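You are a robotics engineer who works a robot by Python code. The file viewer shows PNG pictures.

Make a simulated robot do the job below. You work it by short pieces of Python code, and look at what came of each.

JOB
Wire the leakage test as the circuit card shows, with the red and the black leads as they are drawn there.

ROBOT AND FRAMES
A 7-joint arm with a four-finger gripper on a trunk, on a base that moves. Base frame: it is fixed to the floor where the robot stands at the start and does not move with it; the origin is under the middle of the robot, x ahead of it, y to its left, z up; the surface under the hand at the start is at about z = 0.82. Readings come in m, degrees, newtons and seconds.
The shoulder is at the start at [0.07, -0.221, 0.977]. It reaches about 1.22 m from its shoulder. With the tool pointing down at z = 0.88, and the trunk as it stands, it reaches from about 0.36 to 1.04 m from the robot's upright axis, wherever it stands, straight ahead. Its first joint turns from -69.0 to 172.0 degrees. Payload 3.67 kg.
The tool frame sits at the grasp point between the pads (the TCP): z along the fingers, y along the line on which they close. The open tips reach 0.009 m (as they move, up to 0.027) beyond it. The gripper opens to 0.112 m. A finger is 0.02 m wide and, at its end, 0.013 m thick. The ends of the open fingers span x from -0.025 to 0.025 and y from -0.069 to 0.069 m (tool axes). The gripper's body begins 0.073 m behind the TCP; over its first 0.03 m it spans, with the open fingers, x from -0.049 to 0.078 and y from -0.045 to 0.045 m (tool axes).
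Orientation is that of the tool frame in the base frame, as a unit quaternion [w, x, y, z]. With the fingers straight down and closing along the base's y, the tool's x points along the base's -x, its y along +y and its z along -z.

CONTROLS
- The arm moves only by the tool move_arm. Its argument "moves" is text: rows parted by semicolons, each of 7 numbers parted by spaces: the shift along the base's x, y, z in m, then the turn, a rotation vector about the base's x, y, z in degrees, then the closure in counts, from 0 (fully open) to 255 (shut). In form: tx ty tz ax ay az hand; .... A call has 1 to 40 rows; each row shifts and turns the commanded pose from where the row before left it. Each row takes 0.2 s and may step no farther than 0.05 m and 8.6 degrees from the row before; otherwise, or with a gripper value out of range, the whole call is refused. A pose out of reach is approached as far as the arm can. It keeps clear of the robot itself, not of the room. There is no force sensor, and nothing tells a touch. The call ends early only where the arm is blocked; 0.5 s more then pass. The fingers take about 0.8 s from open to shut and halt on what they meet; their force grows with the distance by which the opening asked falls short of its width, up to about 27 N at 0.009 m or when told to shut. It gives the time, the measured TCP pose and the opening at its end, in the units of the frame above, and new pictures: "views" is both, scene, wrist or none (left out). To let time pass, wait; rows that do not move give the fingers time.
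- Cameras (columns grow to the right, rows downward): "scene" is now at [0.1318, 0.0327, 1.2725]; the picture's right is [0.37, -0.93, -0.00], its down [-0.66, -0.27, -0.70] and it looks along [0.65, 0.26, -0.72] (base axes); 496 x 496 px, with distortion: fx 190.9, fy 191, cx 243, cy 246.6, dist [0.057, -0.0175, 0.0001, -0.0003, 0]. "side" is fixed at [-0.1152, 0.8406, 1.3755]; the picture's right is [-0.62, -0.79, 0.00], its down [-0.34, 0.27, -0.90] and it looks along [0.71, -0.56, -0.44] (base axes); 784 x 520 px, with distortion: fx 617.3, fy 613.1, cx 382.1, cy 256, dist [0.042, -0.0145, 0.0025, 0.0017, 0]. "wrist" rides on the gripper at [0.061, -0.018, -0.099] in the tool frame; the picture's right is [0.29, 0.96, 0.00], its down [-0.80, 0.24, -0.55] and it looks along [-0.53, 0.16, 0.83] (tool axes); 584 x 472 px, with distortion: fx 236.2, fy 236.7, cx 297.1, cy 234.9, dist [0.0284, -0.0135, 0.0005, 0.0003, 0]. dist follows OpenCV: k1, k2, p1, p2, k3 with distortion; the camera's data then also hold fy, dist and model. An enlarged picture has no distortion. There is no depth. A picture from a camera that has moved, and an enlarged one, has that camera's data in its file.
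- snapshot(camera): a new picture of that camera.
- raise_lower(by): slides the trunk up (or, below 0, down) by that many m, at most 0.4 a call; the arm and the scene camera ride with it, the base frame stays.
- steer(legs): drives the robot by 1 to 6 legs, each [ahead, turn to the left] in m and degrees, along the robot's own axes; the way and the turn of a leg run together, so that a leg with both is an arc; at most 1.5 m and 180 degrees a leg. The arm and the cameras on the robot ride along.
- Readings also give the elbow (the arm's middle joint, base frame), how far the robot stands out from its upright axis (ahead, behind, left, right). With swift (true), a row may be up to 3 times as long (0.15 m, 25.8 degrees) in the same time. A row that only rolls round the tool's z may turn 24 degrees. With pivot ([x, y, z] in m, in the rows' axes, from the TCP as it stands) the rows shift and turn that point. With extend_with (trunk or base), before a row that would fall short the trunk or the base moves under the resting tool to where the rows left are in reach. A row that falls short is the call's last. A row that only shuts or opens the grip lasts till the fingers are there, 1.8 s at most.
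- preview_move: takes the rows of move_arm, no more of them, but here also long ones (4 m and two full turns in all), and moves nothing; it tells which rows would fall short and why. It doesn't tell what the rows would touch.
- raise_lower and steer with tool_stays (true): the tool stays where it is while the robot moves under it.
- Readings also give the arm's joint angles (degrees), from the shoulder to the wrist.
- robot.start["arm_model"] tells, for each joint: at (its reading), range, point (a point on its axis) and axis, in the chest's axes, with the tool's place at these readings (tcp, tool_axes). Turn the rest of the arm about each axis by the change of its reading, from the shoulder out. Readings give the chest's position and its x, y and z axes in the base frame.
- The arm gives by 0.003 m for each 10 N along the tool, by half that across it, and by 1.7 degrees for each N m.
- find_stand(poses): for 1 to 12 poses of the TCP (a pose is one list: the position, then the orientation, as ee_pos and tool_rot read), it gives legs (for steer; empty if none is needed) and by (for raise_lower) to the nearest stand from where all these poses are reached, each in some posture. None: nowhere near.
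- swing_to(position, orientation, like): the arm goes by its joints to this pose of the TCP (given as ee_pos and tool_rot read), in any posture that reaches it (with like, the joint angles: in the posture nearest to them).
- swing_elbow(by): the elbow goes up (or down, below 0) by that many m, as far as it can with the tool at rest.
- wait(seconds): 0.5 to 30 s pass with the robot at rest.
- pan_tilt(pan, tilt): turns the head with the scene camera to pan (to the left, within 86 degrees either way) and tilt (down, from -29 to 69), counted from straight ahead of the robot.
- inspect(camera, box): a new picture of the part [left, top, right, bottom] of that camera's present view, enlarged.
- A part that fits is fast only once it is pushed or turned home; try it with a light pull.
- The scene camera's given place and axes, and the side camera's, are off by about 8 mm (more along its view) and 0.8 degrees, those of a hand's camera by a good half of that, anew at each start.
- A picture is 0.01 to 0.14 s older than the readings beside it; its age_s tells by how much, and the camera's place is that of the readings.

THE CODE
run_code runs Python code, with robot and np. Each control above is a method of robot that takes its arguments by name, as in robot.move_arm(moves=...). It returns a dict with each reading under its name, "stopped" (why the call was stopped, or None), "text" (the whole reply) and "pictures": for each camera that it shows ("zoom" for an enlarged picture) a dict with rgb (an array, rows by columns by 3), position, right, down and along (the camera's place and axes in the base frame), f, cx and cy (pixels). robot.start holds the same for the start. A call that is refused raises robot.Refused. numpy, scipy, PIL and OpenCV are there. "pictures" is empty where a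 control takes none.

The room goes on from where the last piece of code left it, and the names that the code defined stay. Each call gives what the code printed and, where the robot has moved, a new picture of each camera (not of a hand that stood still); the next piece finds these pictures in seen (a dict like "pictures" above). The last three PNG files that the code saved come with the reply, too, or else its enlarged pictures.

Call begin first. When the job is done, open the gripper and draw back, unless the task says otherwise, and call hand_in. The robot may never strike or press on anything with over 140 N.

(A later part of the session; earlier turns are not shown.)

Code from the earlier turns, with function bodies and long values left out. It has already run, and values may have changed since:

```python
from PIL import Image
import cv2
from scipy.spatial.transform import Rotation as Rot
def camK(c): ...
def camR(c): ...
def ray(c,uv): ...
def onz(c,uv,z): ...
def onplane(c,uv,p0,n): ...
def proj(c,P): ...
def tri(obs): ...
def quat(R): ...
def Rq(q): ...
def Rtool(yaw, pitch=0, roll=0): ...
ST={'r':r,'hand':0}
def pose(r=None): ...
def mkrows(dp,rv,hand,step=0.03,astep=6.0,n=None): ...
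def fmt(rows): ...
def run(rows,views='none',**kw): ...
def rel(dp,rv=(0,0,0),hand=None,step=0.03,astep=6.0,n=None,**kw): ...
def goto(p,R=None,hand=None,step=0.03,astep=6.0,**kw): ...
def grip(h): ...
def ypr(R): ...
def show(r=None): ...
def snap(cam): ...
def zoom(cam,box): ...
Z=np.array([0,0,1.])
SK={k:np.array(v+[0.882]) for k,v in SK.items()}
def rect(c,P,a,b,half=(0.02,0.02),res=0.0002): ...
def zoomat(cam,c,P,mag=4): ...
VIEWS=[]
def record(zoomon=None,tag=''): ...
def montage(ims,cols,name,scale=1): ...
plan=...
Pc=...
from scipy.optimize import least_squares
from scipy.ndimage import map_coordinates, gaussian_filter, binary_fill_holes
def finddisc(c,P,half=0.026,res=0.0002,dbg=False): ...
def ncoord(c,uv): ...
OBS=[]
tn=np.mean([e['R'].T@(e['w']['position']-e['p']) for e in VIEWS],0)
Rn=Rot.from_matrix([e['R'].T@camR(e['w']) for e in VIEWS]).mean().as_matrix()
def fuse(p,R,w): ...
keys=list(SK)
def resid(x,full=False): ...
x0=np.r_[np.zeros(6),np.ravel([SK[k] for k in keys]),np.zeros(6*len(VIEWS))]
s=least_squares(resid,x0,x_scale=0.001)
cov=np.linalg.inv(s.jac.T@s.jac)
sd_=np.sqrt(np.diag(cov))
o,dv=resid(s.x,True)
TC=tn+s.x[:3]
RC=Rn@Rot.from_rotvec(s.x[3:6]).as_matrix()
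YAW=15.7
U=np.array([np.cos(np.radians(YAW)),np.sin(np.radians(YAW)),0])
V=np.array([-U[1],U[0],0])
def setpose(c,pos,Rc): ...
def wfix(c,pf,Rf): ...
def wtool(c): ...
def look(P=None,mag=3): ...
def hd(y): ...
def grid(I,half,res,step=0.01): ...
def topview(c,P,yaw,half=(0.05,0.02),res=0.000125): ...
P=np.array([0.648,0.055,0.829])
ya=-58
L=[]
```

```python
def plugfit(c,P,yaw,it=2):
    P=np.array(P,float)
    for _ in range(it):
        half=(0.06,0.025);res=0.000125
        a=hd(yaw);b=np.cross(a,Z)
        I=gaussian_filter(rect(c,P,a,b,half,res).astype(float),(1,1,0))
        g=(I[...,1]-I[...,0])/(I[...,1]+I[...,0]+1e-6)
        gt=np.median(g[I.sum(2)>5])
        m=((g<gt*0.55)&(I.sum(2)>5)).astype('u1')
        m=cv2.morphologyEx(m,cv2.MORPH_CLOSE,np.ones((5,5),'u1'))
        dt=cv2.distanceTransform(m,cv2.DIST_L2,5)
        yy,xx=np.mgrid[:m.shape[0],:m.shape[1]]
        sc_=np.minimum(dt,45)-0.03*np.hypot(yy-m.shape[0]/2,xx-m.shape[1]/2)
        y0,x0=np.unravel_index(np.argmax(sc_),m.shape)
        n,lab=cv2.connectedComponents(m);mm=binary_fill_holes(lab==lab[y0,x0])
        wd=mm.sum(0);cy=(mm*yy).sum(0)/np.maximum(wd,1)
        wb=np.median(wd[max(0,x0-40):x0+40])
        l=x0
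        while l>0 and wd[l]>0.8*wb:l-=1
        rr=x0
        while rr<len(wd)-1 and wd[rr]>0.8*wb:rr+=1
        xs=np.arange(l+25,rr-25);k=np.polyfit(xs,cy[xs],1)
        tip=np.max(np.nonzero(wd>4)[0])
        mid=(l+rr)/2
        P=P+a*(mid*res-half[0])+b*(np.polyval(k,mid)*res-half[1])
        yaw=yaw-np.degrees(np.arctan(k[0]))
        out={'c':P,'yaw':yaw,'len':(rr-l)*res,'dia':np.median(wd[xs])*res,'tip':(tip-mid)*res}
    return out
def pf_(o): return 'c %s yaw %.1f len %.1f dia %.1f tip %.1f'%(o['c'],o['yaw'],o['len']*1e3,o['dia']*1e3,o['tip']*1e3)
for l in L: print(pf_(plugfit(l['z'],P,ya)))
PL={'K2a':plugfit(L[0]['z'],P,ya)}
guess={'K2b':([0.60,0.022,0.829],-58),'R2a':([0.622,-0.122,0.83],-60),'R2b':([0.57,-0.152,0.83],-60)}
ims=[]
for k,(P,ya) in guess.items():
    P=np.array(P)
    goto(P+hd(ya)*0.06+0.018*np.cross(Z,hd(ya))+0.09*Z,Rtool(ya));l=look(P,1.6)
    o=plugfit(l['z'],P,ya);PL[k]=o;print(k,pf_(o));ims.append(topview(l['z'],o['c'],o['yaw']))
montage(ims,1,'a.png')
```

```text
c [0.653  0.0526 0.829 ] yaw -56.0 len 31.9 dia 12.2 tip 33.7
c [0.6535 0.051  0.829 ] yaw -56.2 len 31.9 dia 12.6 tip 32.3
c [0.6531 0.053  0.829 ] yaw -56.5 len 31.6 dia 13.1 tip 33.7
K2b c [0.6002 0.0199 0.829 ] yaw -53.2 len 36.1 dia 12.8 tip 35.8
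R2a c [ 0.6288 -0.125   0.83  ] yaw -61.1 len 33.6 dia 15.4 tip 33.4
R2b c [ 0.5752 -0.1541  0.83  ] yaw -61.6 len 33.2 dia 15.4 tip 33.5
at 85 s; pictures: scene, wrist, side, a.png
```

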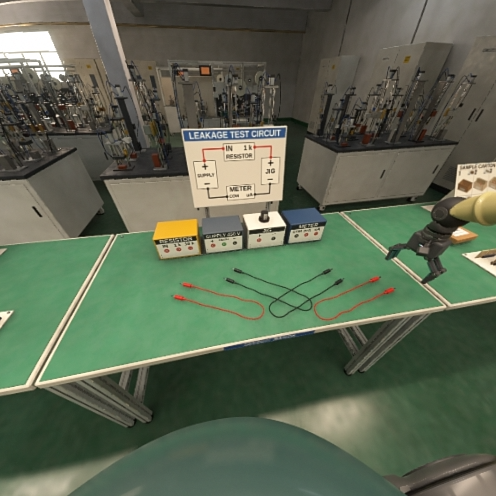

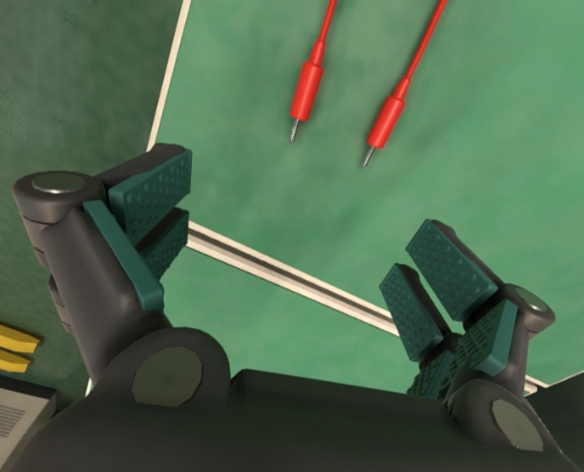

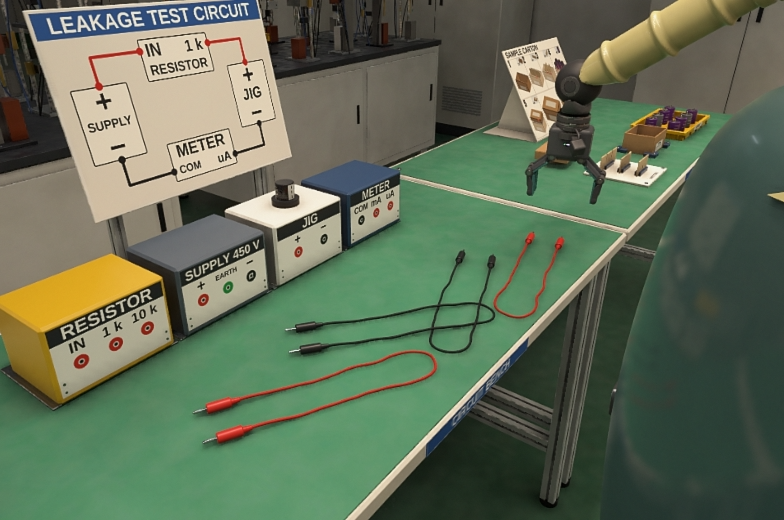

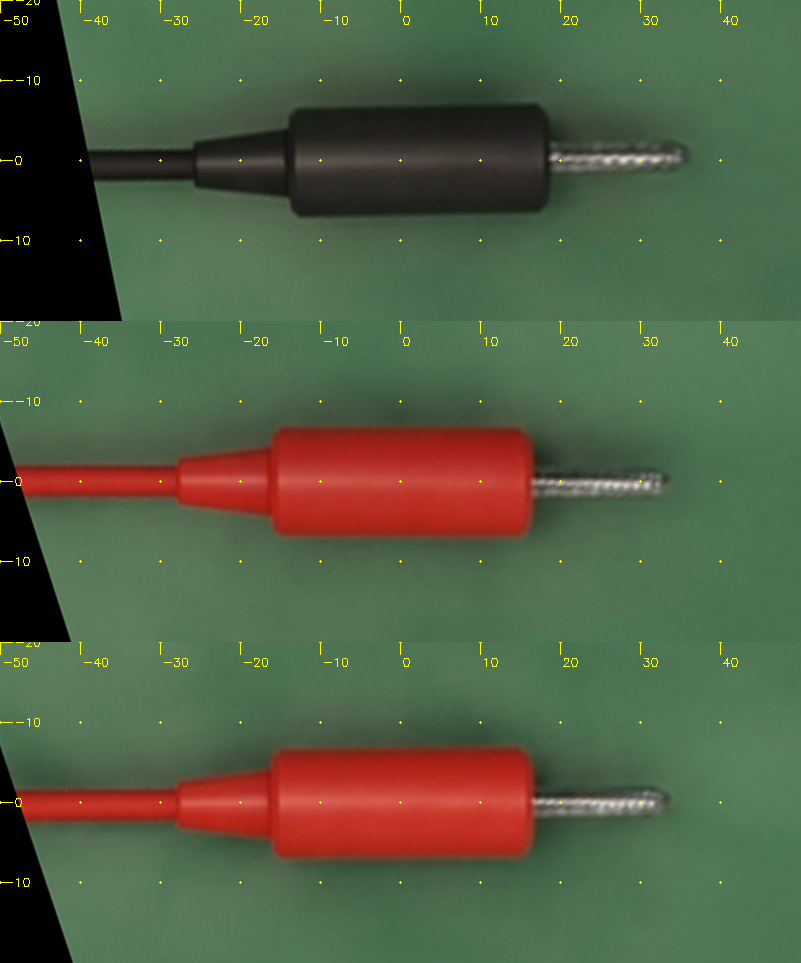

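```python
def tipof(o): return o['c']+hd(o['yaw'])*o['tip']
guess={'K1a':([0.622,0.432,0.829],65),'K1b':([0.566,0.457,0.829],67),'R1a':([0.528,0.622,0.829],74),'R1b':([0.47,0.635,0.829],74)}
ims=[]
goto([0.6,0.15,0.95],Rtool(10))
for k,(P,ya) in guess.items():
    P=np.array(P)
    goto(P+hd(ya)*0.045+0.018*np.cross(Z,hd(ya))+0.10*Z,Rtool(ya));show();l=look(P,1.6)
    o=plugfit(l['z'],P,ya);PL[k]=o;print(k,pf_(o));ims.append(topview(l['z'],o['c'],o['yaw']))
montage(ims,2,'a.png',0.8)
goto([0.6,0.1,1.02],Rtool(-20))
```

```text
t 91.5 p [0.6275 0.4812 0.9246] ypr [64.84 -0.07  0.32] gap 0.112 q [127.1, 17.4, 42.3, 102.2, -54.9, -54.7, 6.2] elb [0.4707, 0.1134, 1.4062] chest [-0.0842, 0.3412, 1.1259]
K1a c [0.619 0.427 0.829] yaw 61.7 len 10.5 dia 15.5 tip 33.4
t 92.6 p [0.5672 0.5052 0.9308] ypr [66.74 -0.06 -0.51] gap 0.112 q [130.0, 14.6, 43.4, 108.6, -55.8, -51.8, 11.9] elb [0.4569, 0.1353, 1.4324] chest [-0.084, 0.3412, 1.1257]
K1b c [0.5652 0.4514 0.829 ] yaw 68.9 len 31.6 dia 12.5 tip 33.6
t 94.3 p [0.5223 0.672  0.9288] ypr [74.15  0.21  0.27] gap 0.112 q [124.5, 0.6, 51.9, 96.5, -52.0, -55.4, 10.7] elb [0.4592, 0.2666, 1.4021] chest [-0.0856, 0.3418, 1.1267]
R1a c [0.5276 0.6171 0.829 ] yaw 78.5 len 33.2 dia 15.4 tip 33.8
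t 95.2 p [0.4649 0.6823 0.9288] ypr [73.99 -0.25  0.05] gap 0.112 q [127.0, -1.9, 53.2, 101.3, -51.8, -53.2, 16.4] elb [0.4419, 0.2824, 1.4208] chest [-0.0858, 0.3422, 1.1267]
R1b c [0.4687 0.6293 0.829 ] yaw 78.6 len 33.5 dia 15.4 tip 33.8
at 100 s; pictures: scene, wrist, side, a.png
```

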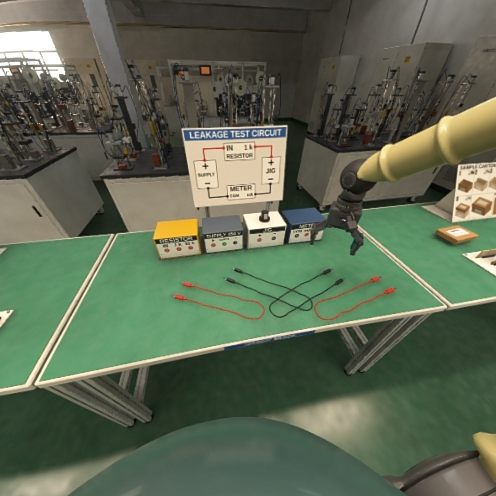

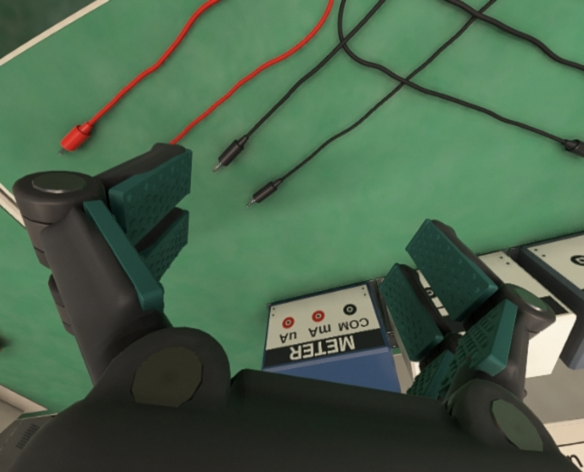

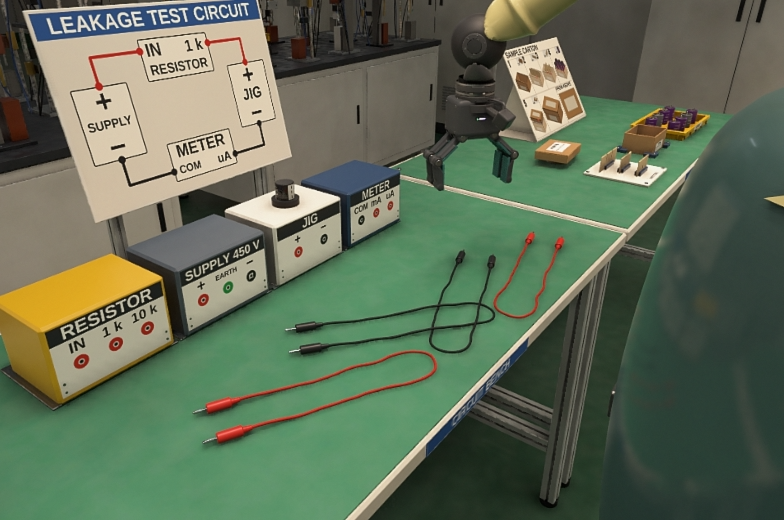

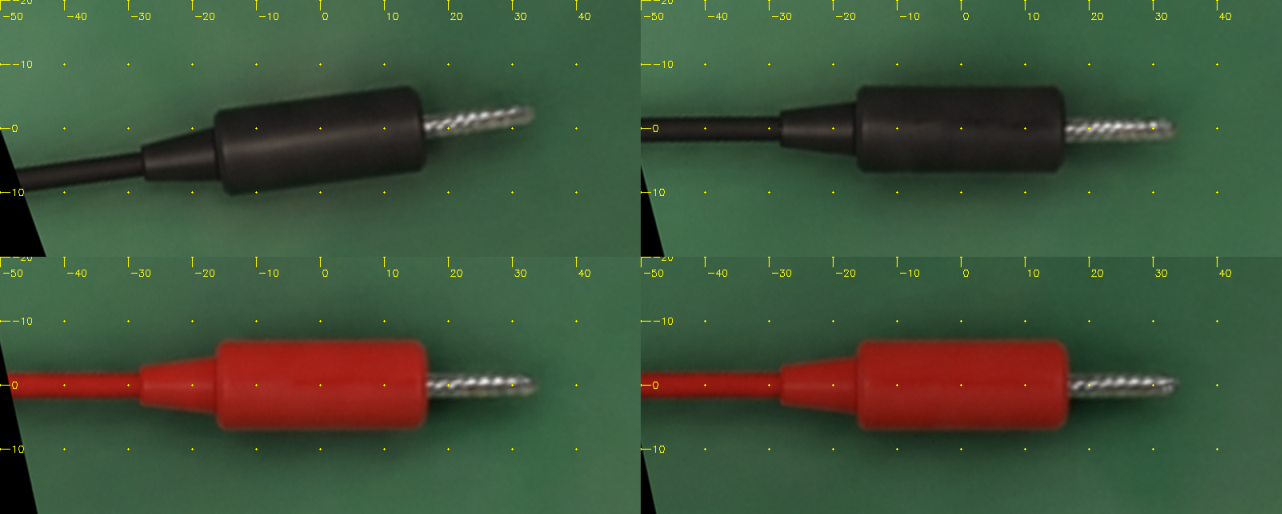

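```python
from scipy.optimize import minimize
def plugfit(c,P,yaw):
    P=np.array(P,float)
    for it in range(2):
        half=(0.06,0.025);res=0.00025
        a=hd(yaw);b=np.cross(a,Z)
        I=gaussian_filter(rect(c,P,a,b,half,res).astype(float),(0.7,0.7,0))
        ok=I.sum(2)>8
        g=(I[...,1]-I[...,0])/(I[...,1]+I[...,0]+1e-6)
        gt=np.median(g[ok]);sc_=np.clip((gt*0.6-g)/(gt*0.35),-1,1)*ok
        Y,X=np.mgrid[:g.shape[0],:g.shape[1]];X=X*res-half[0];Y=Y*res-half[1]
        def f(q,sm):
            cs,sn=np.cos(q[2]*0.02),np.sin(q[2]*0.02)
            x=(X-q[0]*1e-3)*cs+(Y-q[1]*1e-3)*sn;y=np.abs(-(X-q[0]*1e-3)*sn+(Y-q[1]*1e-3)*cs)
            d=np.minimum.reduce([np.maximum(np.abs(x)-0.01625,y-0.0068),np.maximum(np.abs(x-0.025)-0.0086,y-0.0017),np.maximum(np.abs(x+0.022)-0.006,y-(0.0035+(x+0.022)*0.14))])
            return -(sc_/(1+np.exp(np.clip(d/sm,-30,30)))).sum()
        if it==0:
            q=min(([i,j,0] for i in range(-24,25,4) for j in range(-15,16,3)),key=lambda q:f(q,0.001))
        else: q=[0,0,0]
        q=minimize(f,q,args=(0.0003,),method='Powell',options={'xtol':0.01,'ftol':1e-5}).x
        P=P+a*q[0]*1e-3+b*q[1]*1e-3;yaw=yaw-np.degrees(q[2]*0.02)
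    return {'c':P,'yaw':yaw,'len':0.0325,'dia':0.0135,'tip':0.0335}
sdn=snap('side')
SO=[]
for k,P in SK.items():
    zz=zoomat('side',sdn,P,5);f=finddisc(zz,P,half=0.04)
    if f: SO.append((P,ncoord(zz,f[0]),k))
PL['K1a']={'c':PL['K1a']['c']+0.0018*np.cross(hd(61.7),Z),'yaw':68.5,'tip':0.0335}
PL['K2b']['c']=PL['K2b']['c']+0.0023*hd(-53);PL['K2b']['yaw']=-52.3
def sidefit(SO):
    def rs(x):
        Rc=Rot.from_rotvec(x[3:]).as_matrix()@camR(sdn);o=[]
        for P,n,k in SO:
            q=Rc.T@(P-sdn['position']-x[:3]);o+=list((q[:2]/q[2]-n)/0.0005)
        return np.r_[o,x[:3]/0.008,x[3:]/0.014]
    s2=least_squares(rs,np.zeros(6),x_scale=0.001)
    print(s2.x[:3],np.degrees(s2.x[3:]),[(k,(s2.fun[2*i:2*i+2]*0.5).round(1).tolist()) for i,(P,n,k) in enumerate(SO)])
    return sdn['position']+s2.x[:3],Rot.from_rotvec(s2.x[3:]).as_matrix()@camR(sdn)
SP,SR=sidefit(SO)
def sfix(c): return setpose(c,SP,SR)
ims=[]
for k in ['K1a','K1b','R1a','R1b']:
    zz=sfix(zoomat('side',sfix(sdn),PL[k]['c'],6));o=plugfit(zz,PL[k]['c'],PL[k]['yaw']);print(k,pf_(o),o['c']-PL[k]['c'])
    SO.append((PL[k]['c'],ncoord(zz,proj(zz,o['c'])),k))
SP,SR=sidefit(SO)
for k in PL:
    zz=sfix(zoomat('side',sfix(sdn),PL[k]['c'],6));ims.append(topview(zz,PL[k]['c'],PL[k]['yaw'],res=0.0002))
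montage(ims,2,'a.png')
```

```text
[-0.0039 -0.0034  0.0003] [0.3823 0.4863 0.7563] [('IN', [-0.2, 0.1]), ('1k', [-0.1, 0.0]), ('10k', [-0.1, 0.1]), ('S+', [0.3, -0.2]), ('E', [0.3, -0.2]), ('S-', [0.4, -0.2]), ('J+', [-0.4, 0.2]), ('J-', [-0.2, 0.2]), ('COM', [-0.2, 0.1]), ('mA', [-0.0, -0.0]), ('uA', [0.1, -0.1])]
K1a c [0.6205 0.4255 0.829 ] yaw 70.2 len 32.5 dia 13.5 tip 33.5 [-0.0001 -0.0006  0.    ]
K1b c [0.564  0.4505 0.829 ] yaw 69.5 len 32.5 dia 13.5 tip 33.5 [-0.0011 -0.0009  0.    ]
R1a c [0.5263 0.6148 0.829 ] yaw 77.9 len 32.5 dia 13.5 tip 33.5 [-0.0013 -0.0023  0.    ]
R1b c [0.4671 0.6268 0.829 ] yaw 78.0 len 32.5 dia 13.5 tip 33.5 [-0.0017 -0.0024  0.    ]
[ 0.002   0.0033 -0.0054] [0.1586 0.3705 0.3457] [('IN', [-0.2, 0.3]), ('1k', [0.1, 0.1]), ('10k', [0.3, 0.0]), ('S+', [0.8, -0.3]), ('E', [0.8, -0.3]), ('S-', [0.8, -0.4]), ('J+', [-0.2, 0.1]), ('J-', [-0.2, 0.1]), ('COM', [-0.5, 0.1]), ('mA', [-0.5, 0.1]), ('uA', [-0.5, 0.1]), ('K1a', [0.8, -0.0]), ('K1b', [0.6, -0.5]), ('R1a', [-1.0, 0.4]), ('R1b', [-0.8, 0.2])]
at 100 s; pictures: a.png
```

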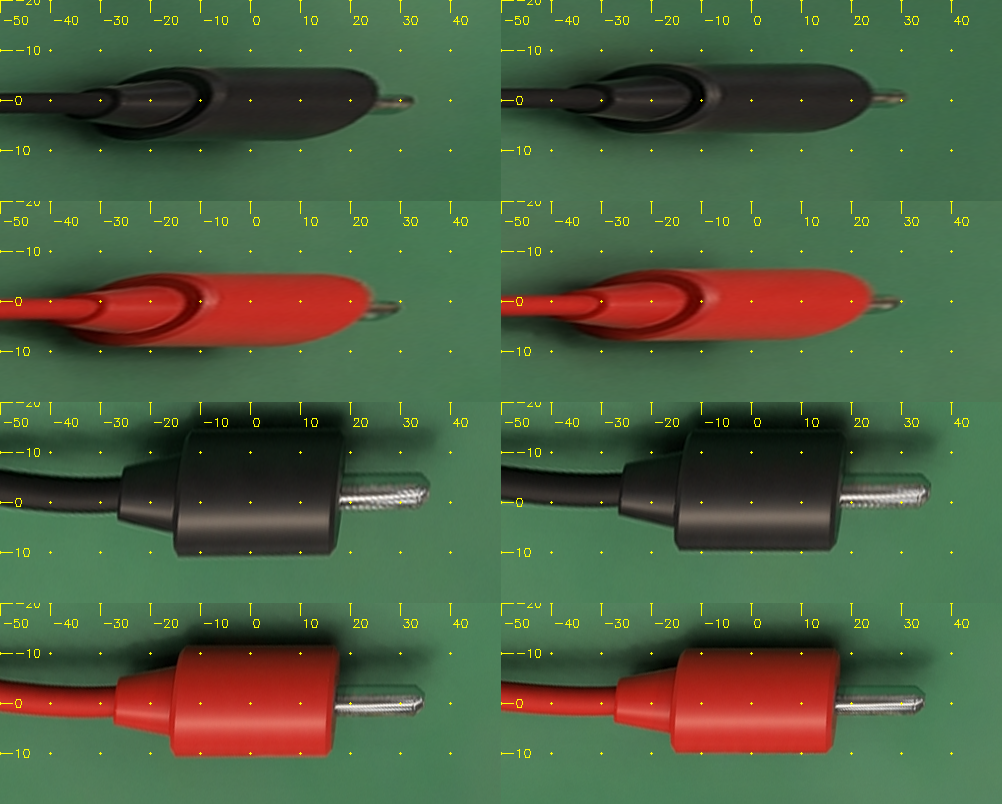

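```python
GX=0.01375;GZ=0.8507;ZP=0.829
def hover(k,zh=0.885):
    o=PL[k]
    goto(np.r_[(o['c']-hd(o['yaw'])*GX)[:2],zh],Rtool(o['yaw']),hand=165)
    l=look(o['c'],3);o2=plugfit(l['z'],o['c'],o['yaw'])
    print(k,pf_(o2),'in tool',l['R'].T@(o2['c']-l['p']),'p',l['p'],'ypr',ypr(l['R']))
    return l,o2
o=PL['K2a'];o['yaw']=-56.3
goto(o['c']+0.1*Z,Rtool(o['yaw']),hand=165)
l,o2=hover('K2a')
montage([topview(l['z'],o2['c'],o2['yaw'])],1,'a.png')
```

```text
K2a c [0.6537 0.0513 0.829 ] yaw -56.4 len 32.5 dia 13.5 tip 33.5 in tool [-0.0177 -0.0011  0.0578] p [0.6449 0.0666 0.8868] ypr [-56.4571  -0.0584   0.0544]
at 103 s; pictures: scene, wrist, side, a.png
```

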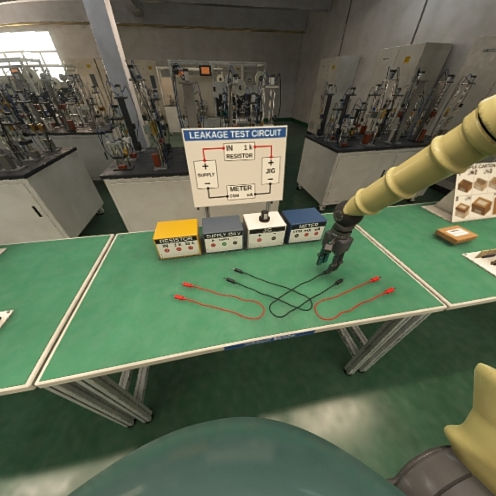

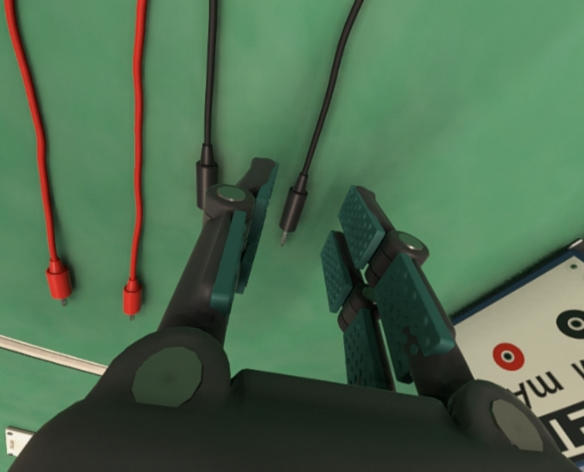

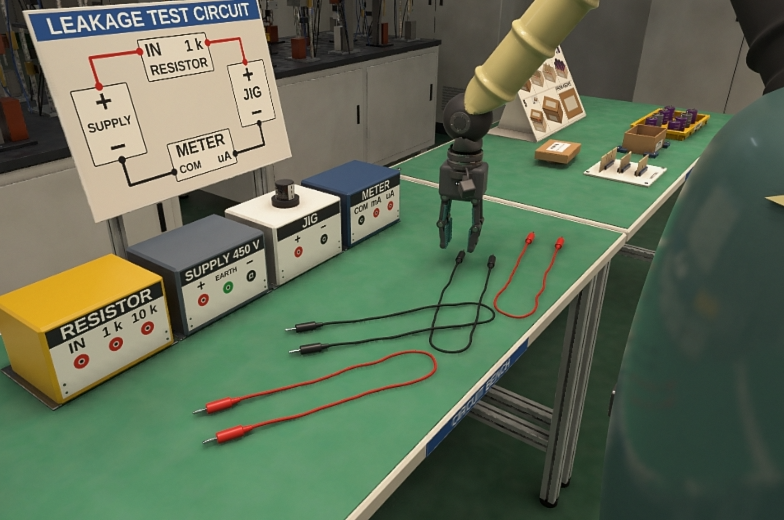

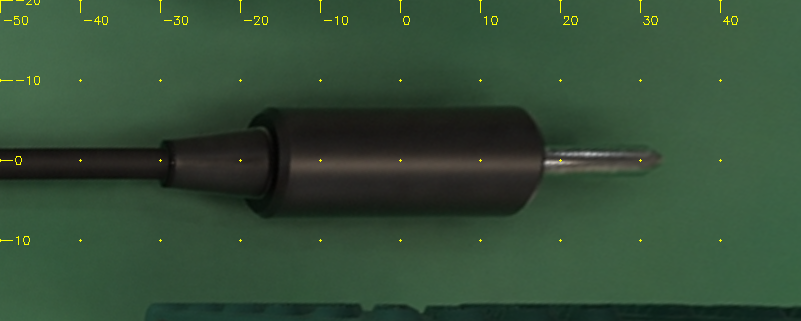

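```python
def plugfit(c,P,yaw):
    P=np.array(P,float)
    for it in range(2):
        half=(0.06,0.025) if it==0 else (0.045,0.011);res=0.00025 if it==0 else 0.00015
        a=hd(yaw);b=np.cross(a,Z)
        I=gaussian_filter(rect(c,P,a,b,half,res).astype(float),(0.7,0.7,0))
        ok=I.sum(2)>8
        g=(I[...,1]-I[...,0])/(I[...,1]+I[...,0]+1e-6)
        gt=np.percentile(g[ok],65);sc_=np.clip((gt*0.55-g)/(gt*0.35),-1,1)*ok
        Y,X=np.mgrid[:g.shape[0],:g.shape[1]];X=X*res-half[0];Y=Y*res-half[1]
        dcam=P-c['position'];ta=lambda x:abs((dcam@a+x)/dcam[2]);wy=np.hypot(1,dcam@b/dcam[2]);sh=dcam@b/dcam[2]
        def f(q,sm):
            cs,sn=np.cos(q[2]*0.02),np.sin(q[2]*0.02)
            x=(X-q[0]*1e-3)*cs+(Y-q[1]*1e-3)*sn;y=np.abs(-(X-q[0]*1e-3)*sn+(Y-q[1]*1e-3)*cs)/wy
            e=np.sqrt(np.clip(0.0062**2-y*y,0,1))
            body=np.maximum.reduce([x-0.01625-e*ta(0.016),-x-0.01625-e*ta(-0.016),y-0.0068])
            d=np.minimum.reduce([body,np.maximum(np.abs(x-0.025)-0.0086,y-0.0017),np.maximum(np.abs(x+0.022)-0.006,y-(0.0035+(x+0.022)*0.14)),np.maximum(np.abs(x+0.03)-0.006,y-0.002)])
            return -(sc_/(1+np.exp(np.clip(d/sm,-30,30)))).sum()
        if it==0:
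            q=min(([i,j,0] for i in range(-24,25,4) for j in range(-15,16,3)),key=lambda q:f(q,0.001))
        else: q=[0,0,0]
        q=minimize(f,q,args=(0.0003,),method='Powell',options={'xtol':0.01,'ftol':1e-5}).x
        P=P+a*q[0]*1e-3+b*q[1]*1e-3;yaw=yaw-np.degrees(q[2]*0.02)
    return {'c':P,'yaw':yaw,'len':0.0325,'dia':0.0135,'tip':0.0335}
for ll in L+[l]: print(pf_(plugfit(ll['z'],PL['K2a']['c'],-56.3)))
def descend(l,o2):
    tgt=np.r_[(o2['c']-hd(o2['yaw'])*GX)[:2],GZ];d=tgt-l['p']
    rv=Rot.from_matrix(Rtool(o2['yaw'])@l['R'].T).as_rotvec(degrees=True)
    run(mkrows(np.r_[d[:2],d[2]*0.3],rv,ST['hand'],0.01,3)+mkrows(np.r_[0,0,d[2]*0.7],np.zeros(3),ST['hand'],0.006))
    l2=look(o2['c'],3);o3=plugfit(l2['z'],o2['c'],o2['yaw'])
    print(pf_(o3),'in tool',l2['R'].T@(o3['c']-l2['p']),'p',l2['p'],'ypr',ypr(l2['R']))
    return l2,o3
o2=plugfit(l['z'],PL['K2a']['c'],-56.3)
l2,o3=descend(l,o2)
zs=sfix(zoomat('side',sfix(sdn),o3['c']+0.02*Z,6))
Image.fromarray(topview(l2['z'],o3['c'],o3['yaw'])).save('a.png');Image.fromarray(zs['rgb']).save('b.png')
```

```text
c [0.6526 0.0531 0.829 ] yaw -56.2 len 32.5 dia 13.5 tip 33.5
c [0.6521 0.0527 0.829 ] yaw -56.1 len 32.5 dia 13.5 tip 33.5
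c [0.6525 0.0533 0.829 ] yaw -56.0 len 32.5 dia 13.5 tip 33.5
c [0.6527 0.0527 0.829 ] yaw -56.2 len 32.5 dia 13.5 tip 33.5
c [0.6541 0.0523 0.829 ] yaw -56.2 len 32.5 dia 13.5 tip 33.5 in tool [-0.012  -0.0008  0.0211] p [0.648  0.0627 0.8501] ypr [-55.8684  -0.1161  -0.0223]
at 105 s; pictures: scene, wrist, side, a.png, b.png
```

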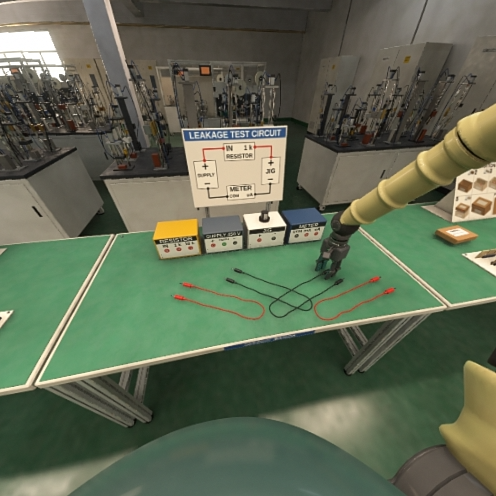

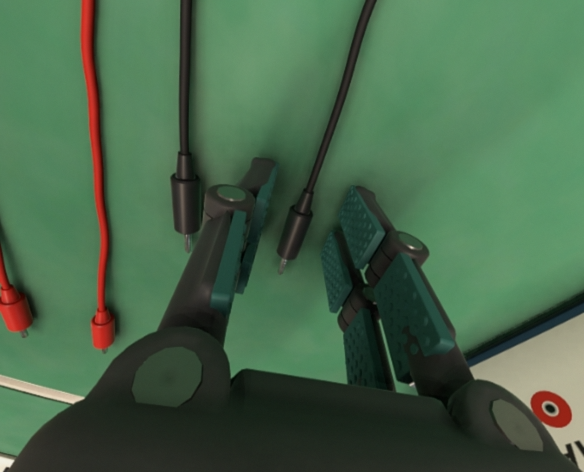

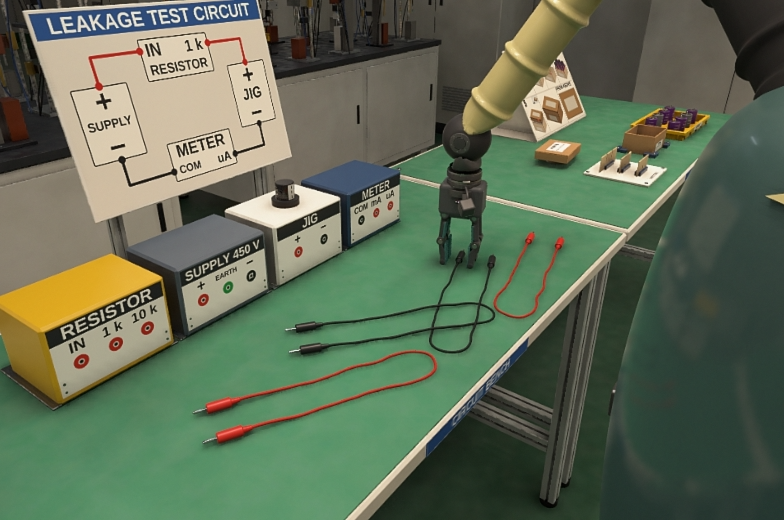

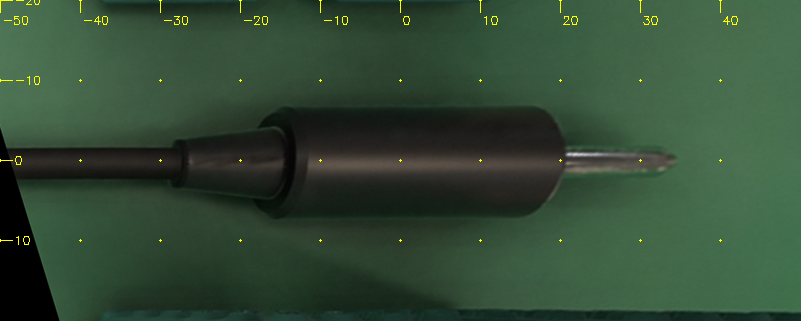

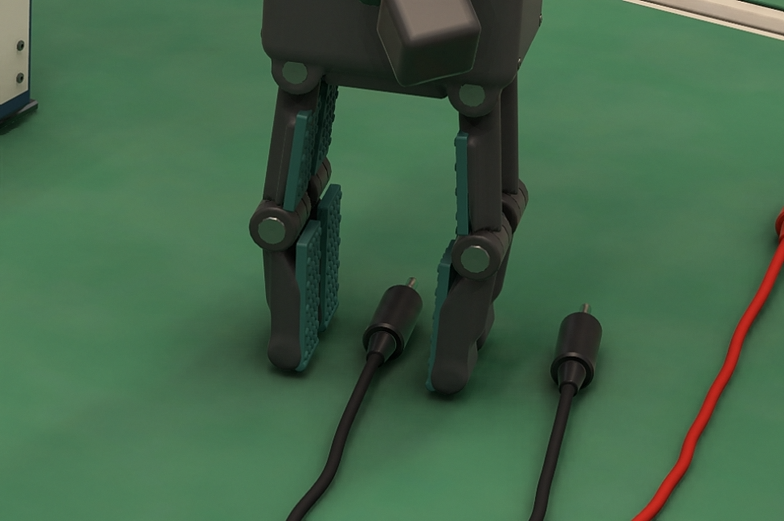

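```python
def trim(l2,o3):
    t=l2['R'].T@(o3['c']-l2['p']);d=l2['R']@np.array([t[0]+GX,t[1],0]);d[2]=0
    if np.linalg.norm(d)>0.0008: rel(d)
trim(l2,o3)
r=run([[0,0,0,0,0,0,205],[0,0,0,0,0,0,255]]);show()
PT=np.array([-GX,0,0.0215])
def inhand(mag=4):
    w=wtool(snap('wrist'));return wtool(zoomat('wrist',w,PT+[-0.012,0,0],mag))
def toolview(c,z=0.0215,half=(0.035,0.012),res=0.0001):
    return grid(rect(c,[-0.025,0,z],np.array([-1.,0,0]),np.array([0,-1.,0]),half,res),half,res,0.005)
h0=inhand()
r=rel([0,0,0.04],step=0.01);show()
h1=inhand()
montage([toolview(h0),toolview(h1)],1,'a.png');Image.fromarray(h1['rgb']).save('b.png')
```

```text
t 106.4 p [0.645  0.0626 0.849 ] ypr [-55.79  -0.2   -0.11] gap 0.0141 q [142.9, 30.5, -3.9, 112.2, -42.1, -32.6, 83.9] elb [0.387, -0.047, 1.4603] chest [-0.0847, 0.3409, 1.1269]
t 107.6 p [0.644  0.0612 0.8899] ypr [-55.79  -0.2   -0.11] gap 0.0141 q [147.2, 30.8, -4.1, 112.7, -40.9, -36.5, 82.7] elb [0.3577, -0.0559, 1.4811] chest [-0.0848, 0.3409, 1.1273]
at 108 s; pictures: scene, wrist, side, a.png, b.png
```

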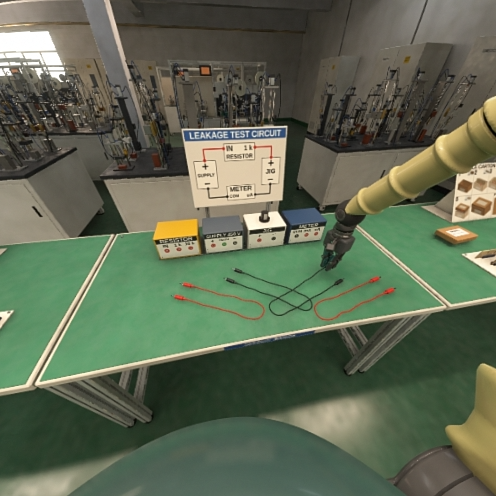

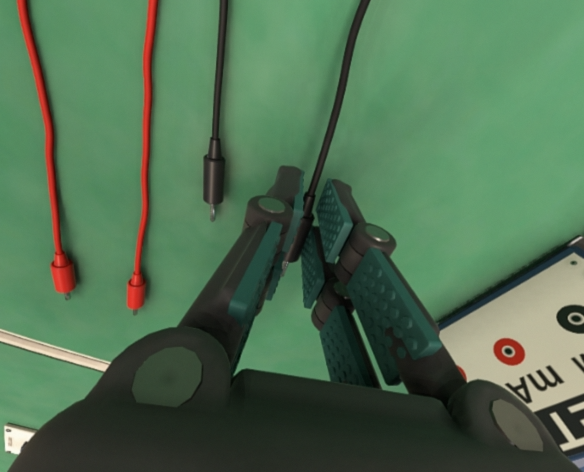

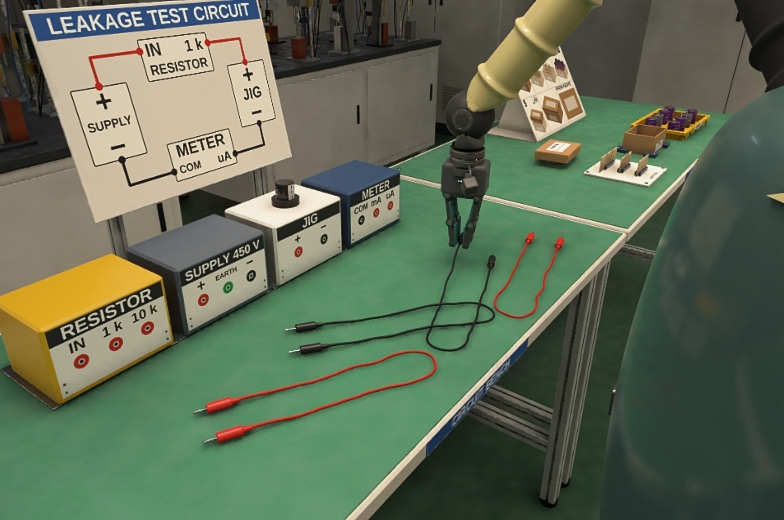

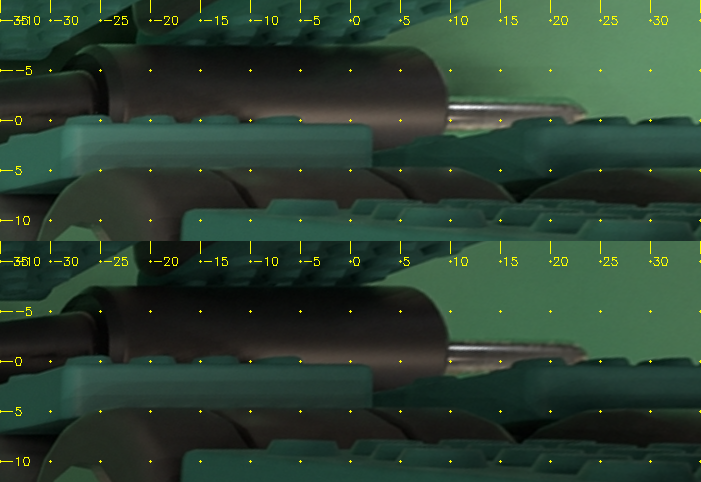

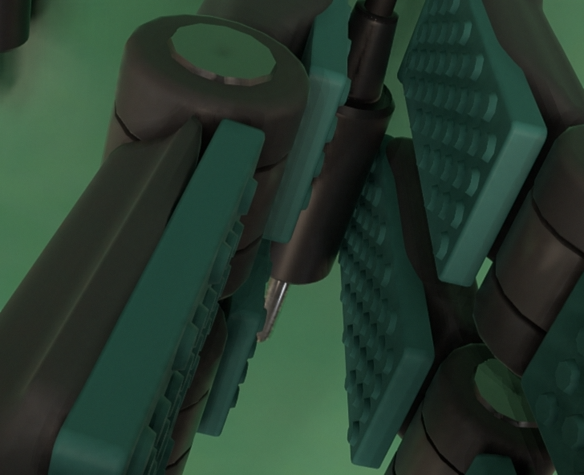

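```python
P=SK['J-']-0.115*U+0.0215*Z
goto(P,Rtool(50),step=0.02);show()
def sideview(l,half=(0.04,0.02),res=0.0001,mag=6):
    # rectified on the tool's x-z plane, centred at tool (-0.025,0,0.0215); right = pin direction, down = tool z
    C=l['p']+l['R']@np.array([-0.025,0,0.0215])
    zs=sfix(zoomat('side',sfix(sdn),C,mag))
    return zs,grid(rect(zs,C,-l['R'][:,0],l['R'][:,2],half,res),half,res,0.005)
l=look();zs,I=sideview(l);h2=inhand()
montage([I,toolview(h2)],1,'a.png');Image.fromarray(zs['rgb']).save('b.png')
```

```text
t 111.7 p [0.691  0.2459 0.8961] ypr [49.8   0.5   0.27] gap 0.0141 q [132.5, 34.5, 27.0, 105.7, -58.7, -51.5, 4.0] elb [0.4311, -0.0531, 1.3977] chest [-0.0839, 0.3406, 1.126]
at 112 s; pictures: scene, wrist, side, a.png, b.png
```

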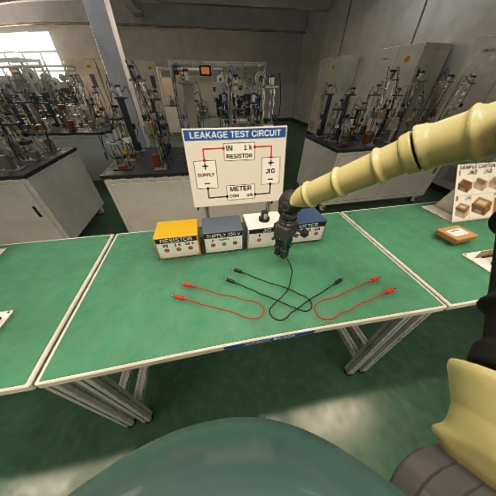

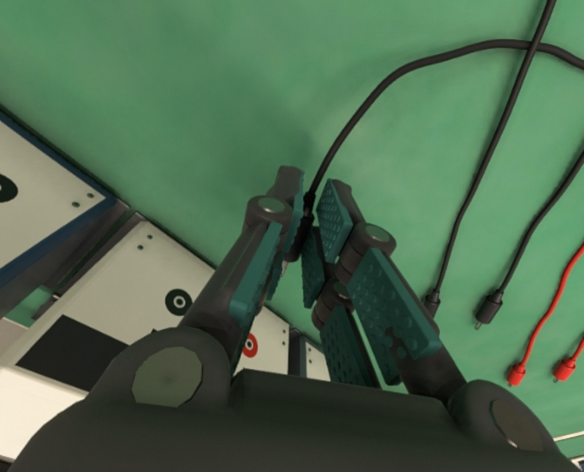

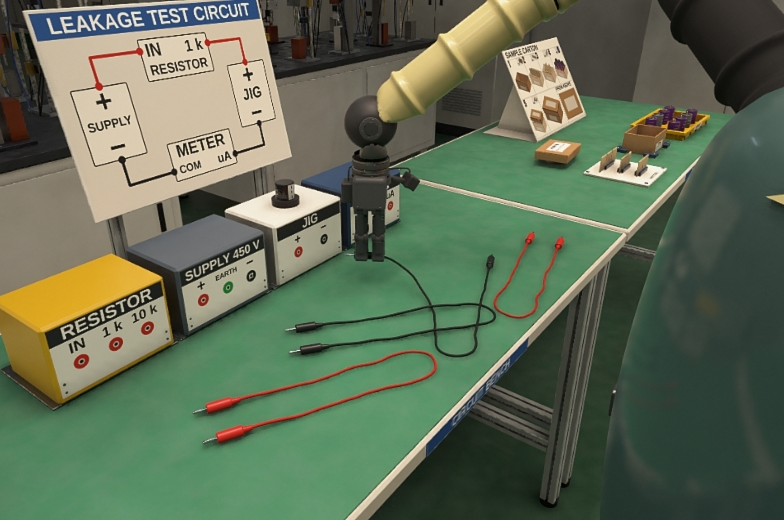

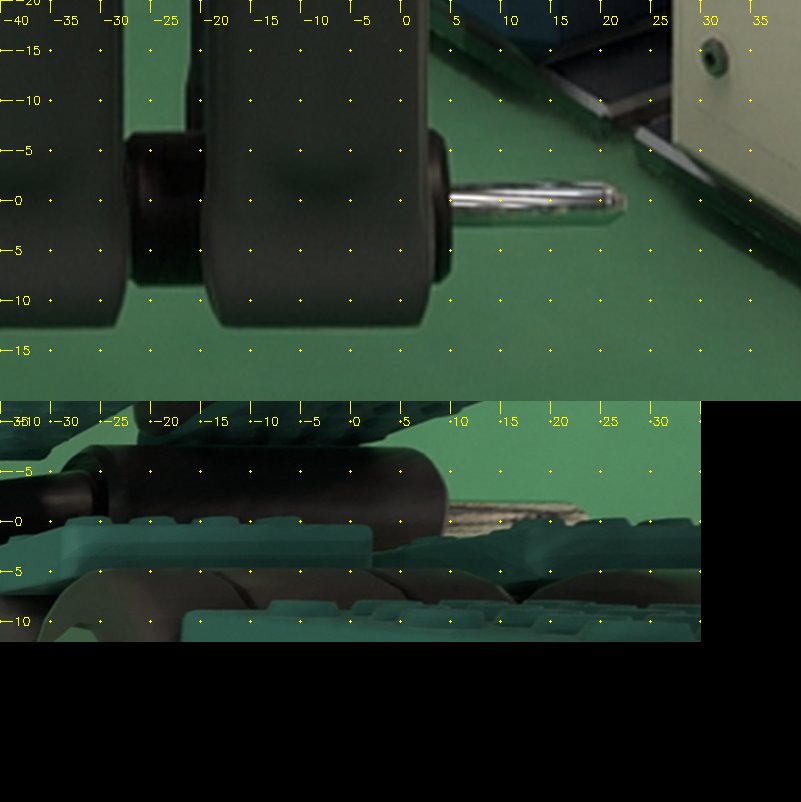

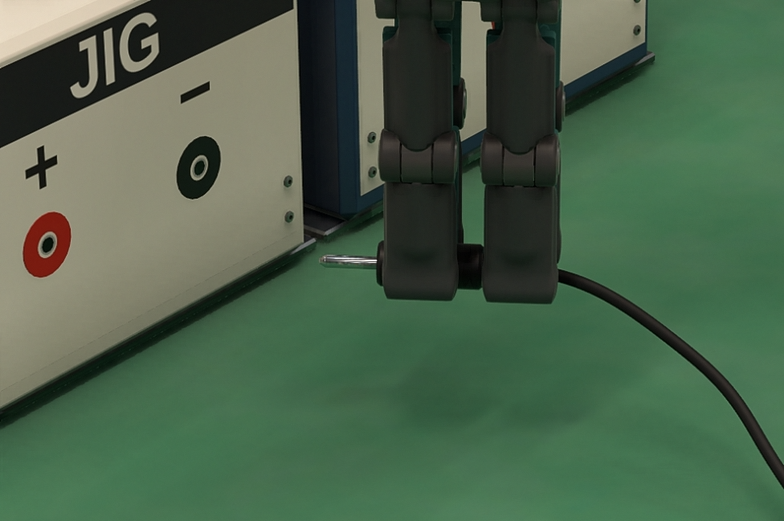

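```python
TIP=np.array([-0.048,0.0003,0.0217])
RI=Rtool(YAW)
def standoff(k,d,dv=0,dz=0): return SK[k]-d*U+dv*V+dz*Z-RI@TIP
def discpart(c,P,mask=None,half=0.016,res=0.0001):
    # circle fit on the visible part of the disc's rim; returns the offset (right, down) in the panel and the radius
    I=rect(c,P,-V,-Z,(half,half),res).astype(float)
    g=gaussian_filter(I.min(2),1.0);G=gaussian_filter(I,(1,1,0))
    hi=np.percentile(g,90);mid=(g.shape[0]-1)/2
    cx=cy=mid;rad=0.0101/res
    for win in (40,14):
        pts=[]
        for t in np.radians(np.arange(0,360,3)):
            rs=np.arange(rad-win,rad+win,0.5);X=cx+rs*np.cos(t);Y=cy+rs*np.sin(t)
            pr=map_coordinates(g,[Y,X],order=1,mode='nearest')
            lo,h2_=pr[:8].mean(),pr[-8:].mean()
            if h2_<0.65*hi or lo>0.55*h2_: continue
            f=np.clip((pr-lo)/(h2_-lo),0,1);e=rs[-1]-f.sum()*0.5
            pts.append((cx+e*np.cos(t),cy+e*np.sin(t)))
        if len(pts)<20: return None
        pts=np.array(pts);best=None;rng=np.random.default_rng(0)
        for _ in range(200):
            a,b=pts[rng.choice(len(pts),2,replace=False)];m=(a+b)/2;hh=np.linalg.norm(a-b)/2
            if hh<20 or hh>=rad: continue
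            nn=np.array([-(a-b)[1],(a-b)[0]])/(2*hh)
            for sg in(1,-1):
                cc=m+sg*nn*np.sqrt(rad*rad-hh*hh);inl=np.abs(np.hypot(*(pts-cc).T)-rad)<2.5
                if best is None or inl.sum()>best[0].sum():best=(inl,cc)
        pts=pts[best[0]]
        q=least_squares(lambda q:np.r_[np.hypot(*(pts-q[:2]).T)-q[2],(q[2]-0.0101/res)*1.0],[*best[1],rad],loss='soft_l1').x
        cx,cy=q[:2]
    return np.array([(cx-mid)*res,(cy-mid)*res]),q[2]*res,len(pts)
def aim(k,tag='a.png',side=True):
    l=look(SK[k],4);tip=l['p']+l['R']@TIP;d=(SK[k]-tip)@U
    Q=tip+d*U
    f=discpart(l['z'],Q)
    I=grid(rect(l['z'],Q,-V,-Z,(0.02,0.025),0.0001),(0.02,0.025),0.0001,0.005)
    cv2.drawMarker(I,(200,250),(0,255,255),cv2.MARKER_CROSS,14,1)
    err=None
    if f:
        cv2.circle(I,(int(round(200+f[0][0]*1e4)),int(round(250+f[0][1]*1e4))),int(round(f[1]*1e4)),(255,0,255),1)
        err=-f[0][0]*V-f[0][1]*Z
        print('%s dist %.1f wrist: hole is right %.1f down %.1f (r %.2f n %d) | model right %.1f down %.1f'%(k,d*1e3,f[0][0]*1e3,f[0][1]*1e3,f[1]*1e3,f[2],-(SK[k]-Q)@V*1e3,-(SK[k]-Q)@Z*1e3),'ypr',ypr(l['R']).round(2))
    ims=[I]
    if side:
        zs=sfix(zoomat('side',sfix(sdn),SK[k]-0.015*U,6));l['s']=zs
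        J=zs['rgb'].copy();
        for dd in np.arange(0,0.035,0.005):
            u,v=proj(zs,SK[k]-dd*U);cv2.circle(J,(int(round(u)),int(round(v))),1,(0,255,255),-1)
        ims.append(J)
    montage(ims,2,tag);l['d']=d;l['err']=err
    return l
goto(standoff('J-',0.035),RI,step=0.02)
goto(standoff('J-',0.012),RI,step=0.01);show()
l=aim('J-');Image.fromarray(l['z']['rgb']).save('b.png')
```

```text
t 114.5 p [0.7416 0.2581 0.899 ] ypr [15.63  0.11 -0.02] gap 0.0141 q [130.9, 28.2, 24.0, 97.2, -49.5, -50.7, 29.9] elb [0.454, 0.0001, 1.4057] chest [-0.084, 0.3409, 1.1259]
J- dist 11.6 wrist: hole is right -0.6 down 0.5 (r 10.52 n 48) | model right -0.8 down 1.1 ypr [15.68  0.06  0.06]
at 115 s; pictures: scene, wrist, side, a.png, b.png
```

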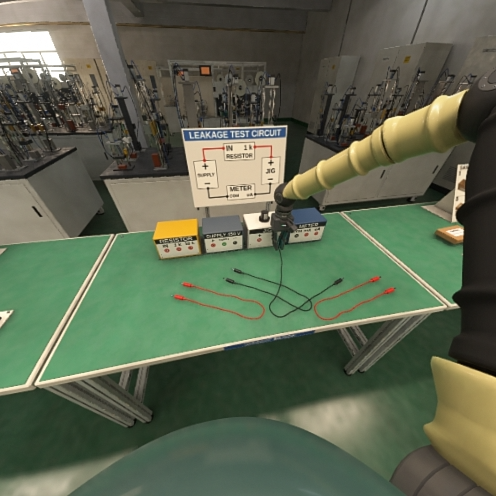

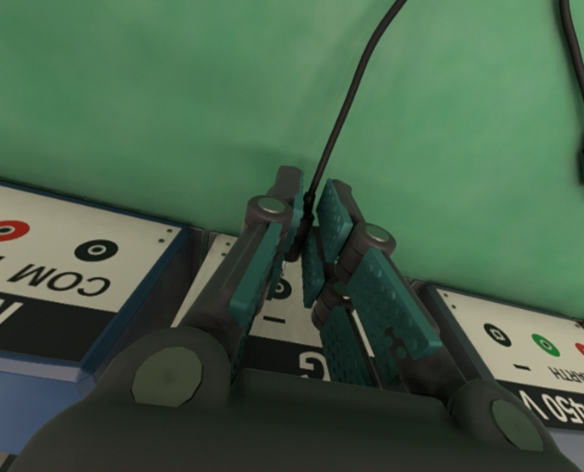

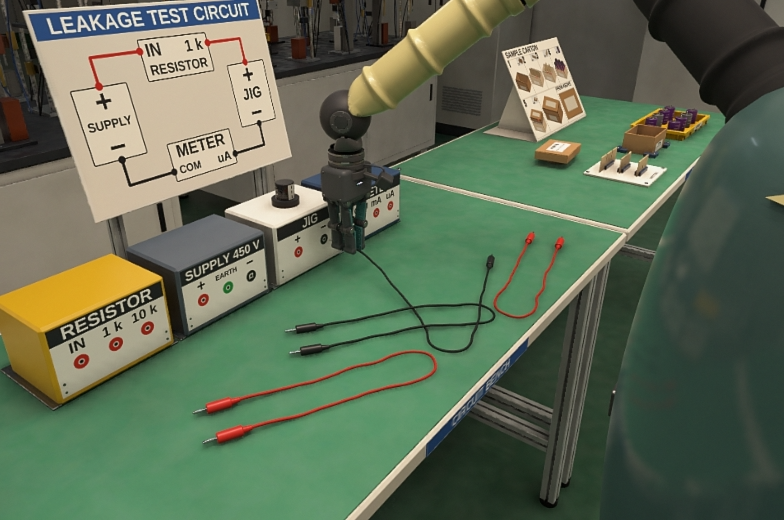

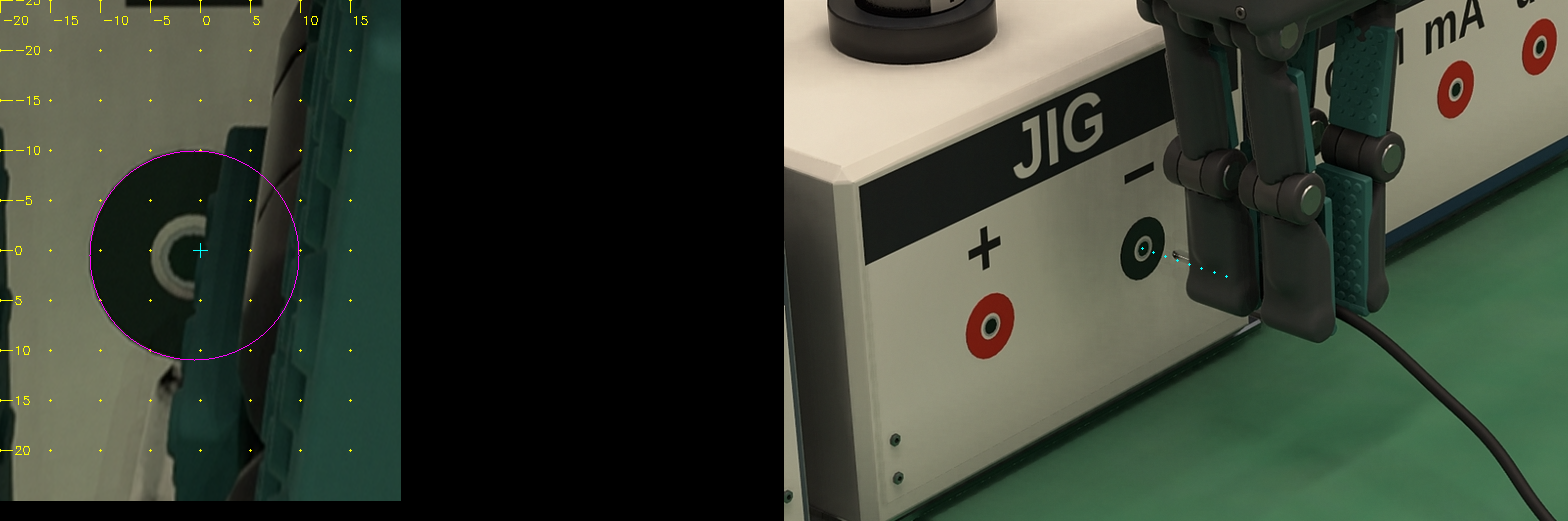

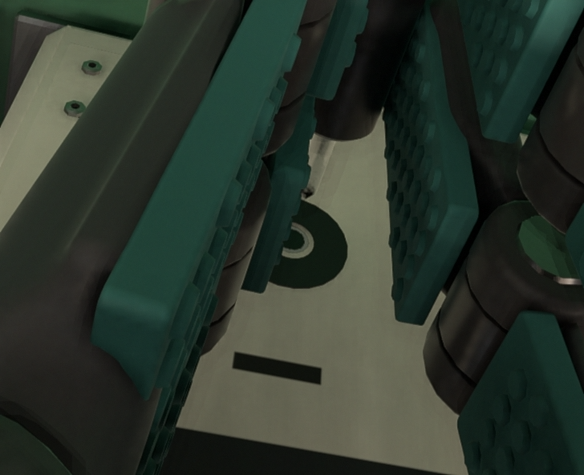

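```python
for i in (0,8,12,15):
    e=VIEWS[i];c=wfix(e['z'],e['pf'],e['Rf'])
    print(i,[(k,round(f[1]*1e3,2)) for k in SK for f in [finddisc(c,SK[k])] if f])
rel(0.0007*V-0.0008*Z+0.009*U,step=0.004)
l=aim('J-')
def sidecrop(l,k,name='b.png'):
    zs=l['s'];J=rect(zs,SK[k]-0.01*U,U,-Z,(0.03,0.015),0.0001)
    J=grid(J,(0.03,0.015),0.0001,0.005);Image.fromarray(J).save(name)
sidecrop(l,'J-')
```

```text
0 [('S+', 10.38), ('E', 10.31), ('S-', 10.37)]
8 [('IN', 10.38), ('1k', 10.37), ('10k', 10.38)]
12 [('J+', 10.33), ('J-', 10.33)]
15 [('COM', 10.35), ('mA', 10.36), ('uA', 10.37)]
J- dist 3.8 wrist: hole is right -2.1 down -0.1 (r 10.54 n 47) | model right -1.8 down 0.1 ypr [15.64  0.1   0.07]
at 116 s; pictures: scene, wrist, side, a.png, b.png
```

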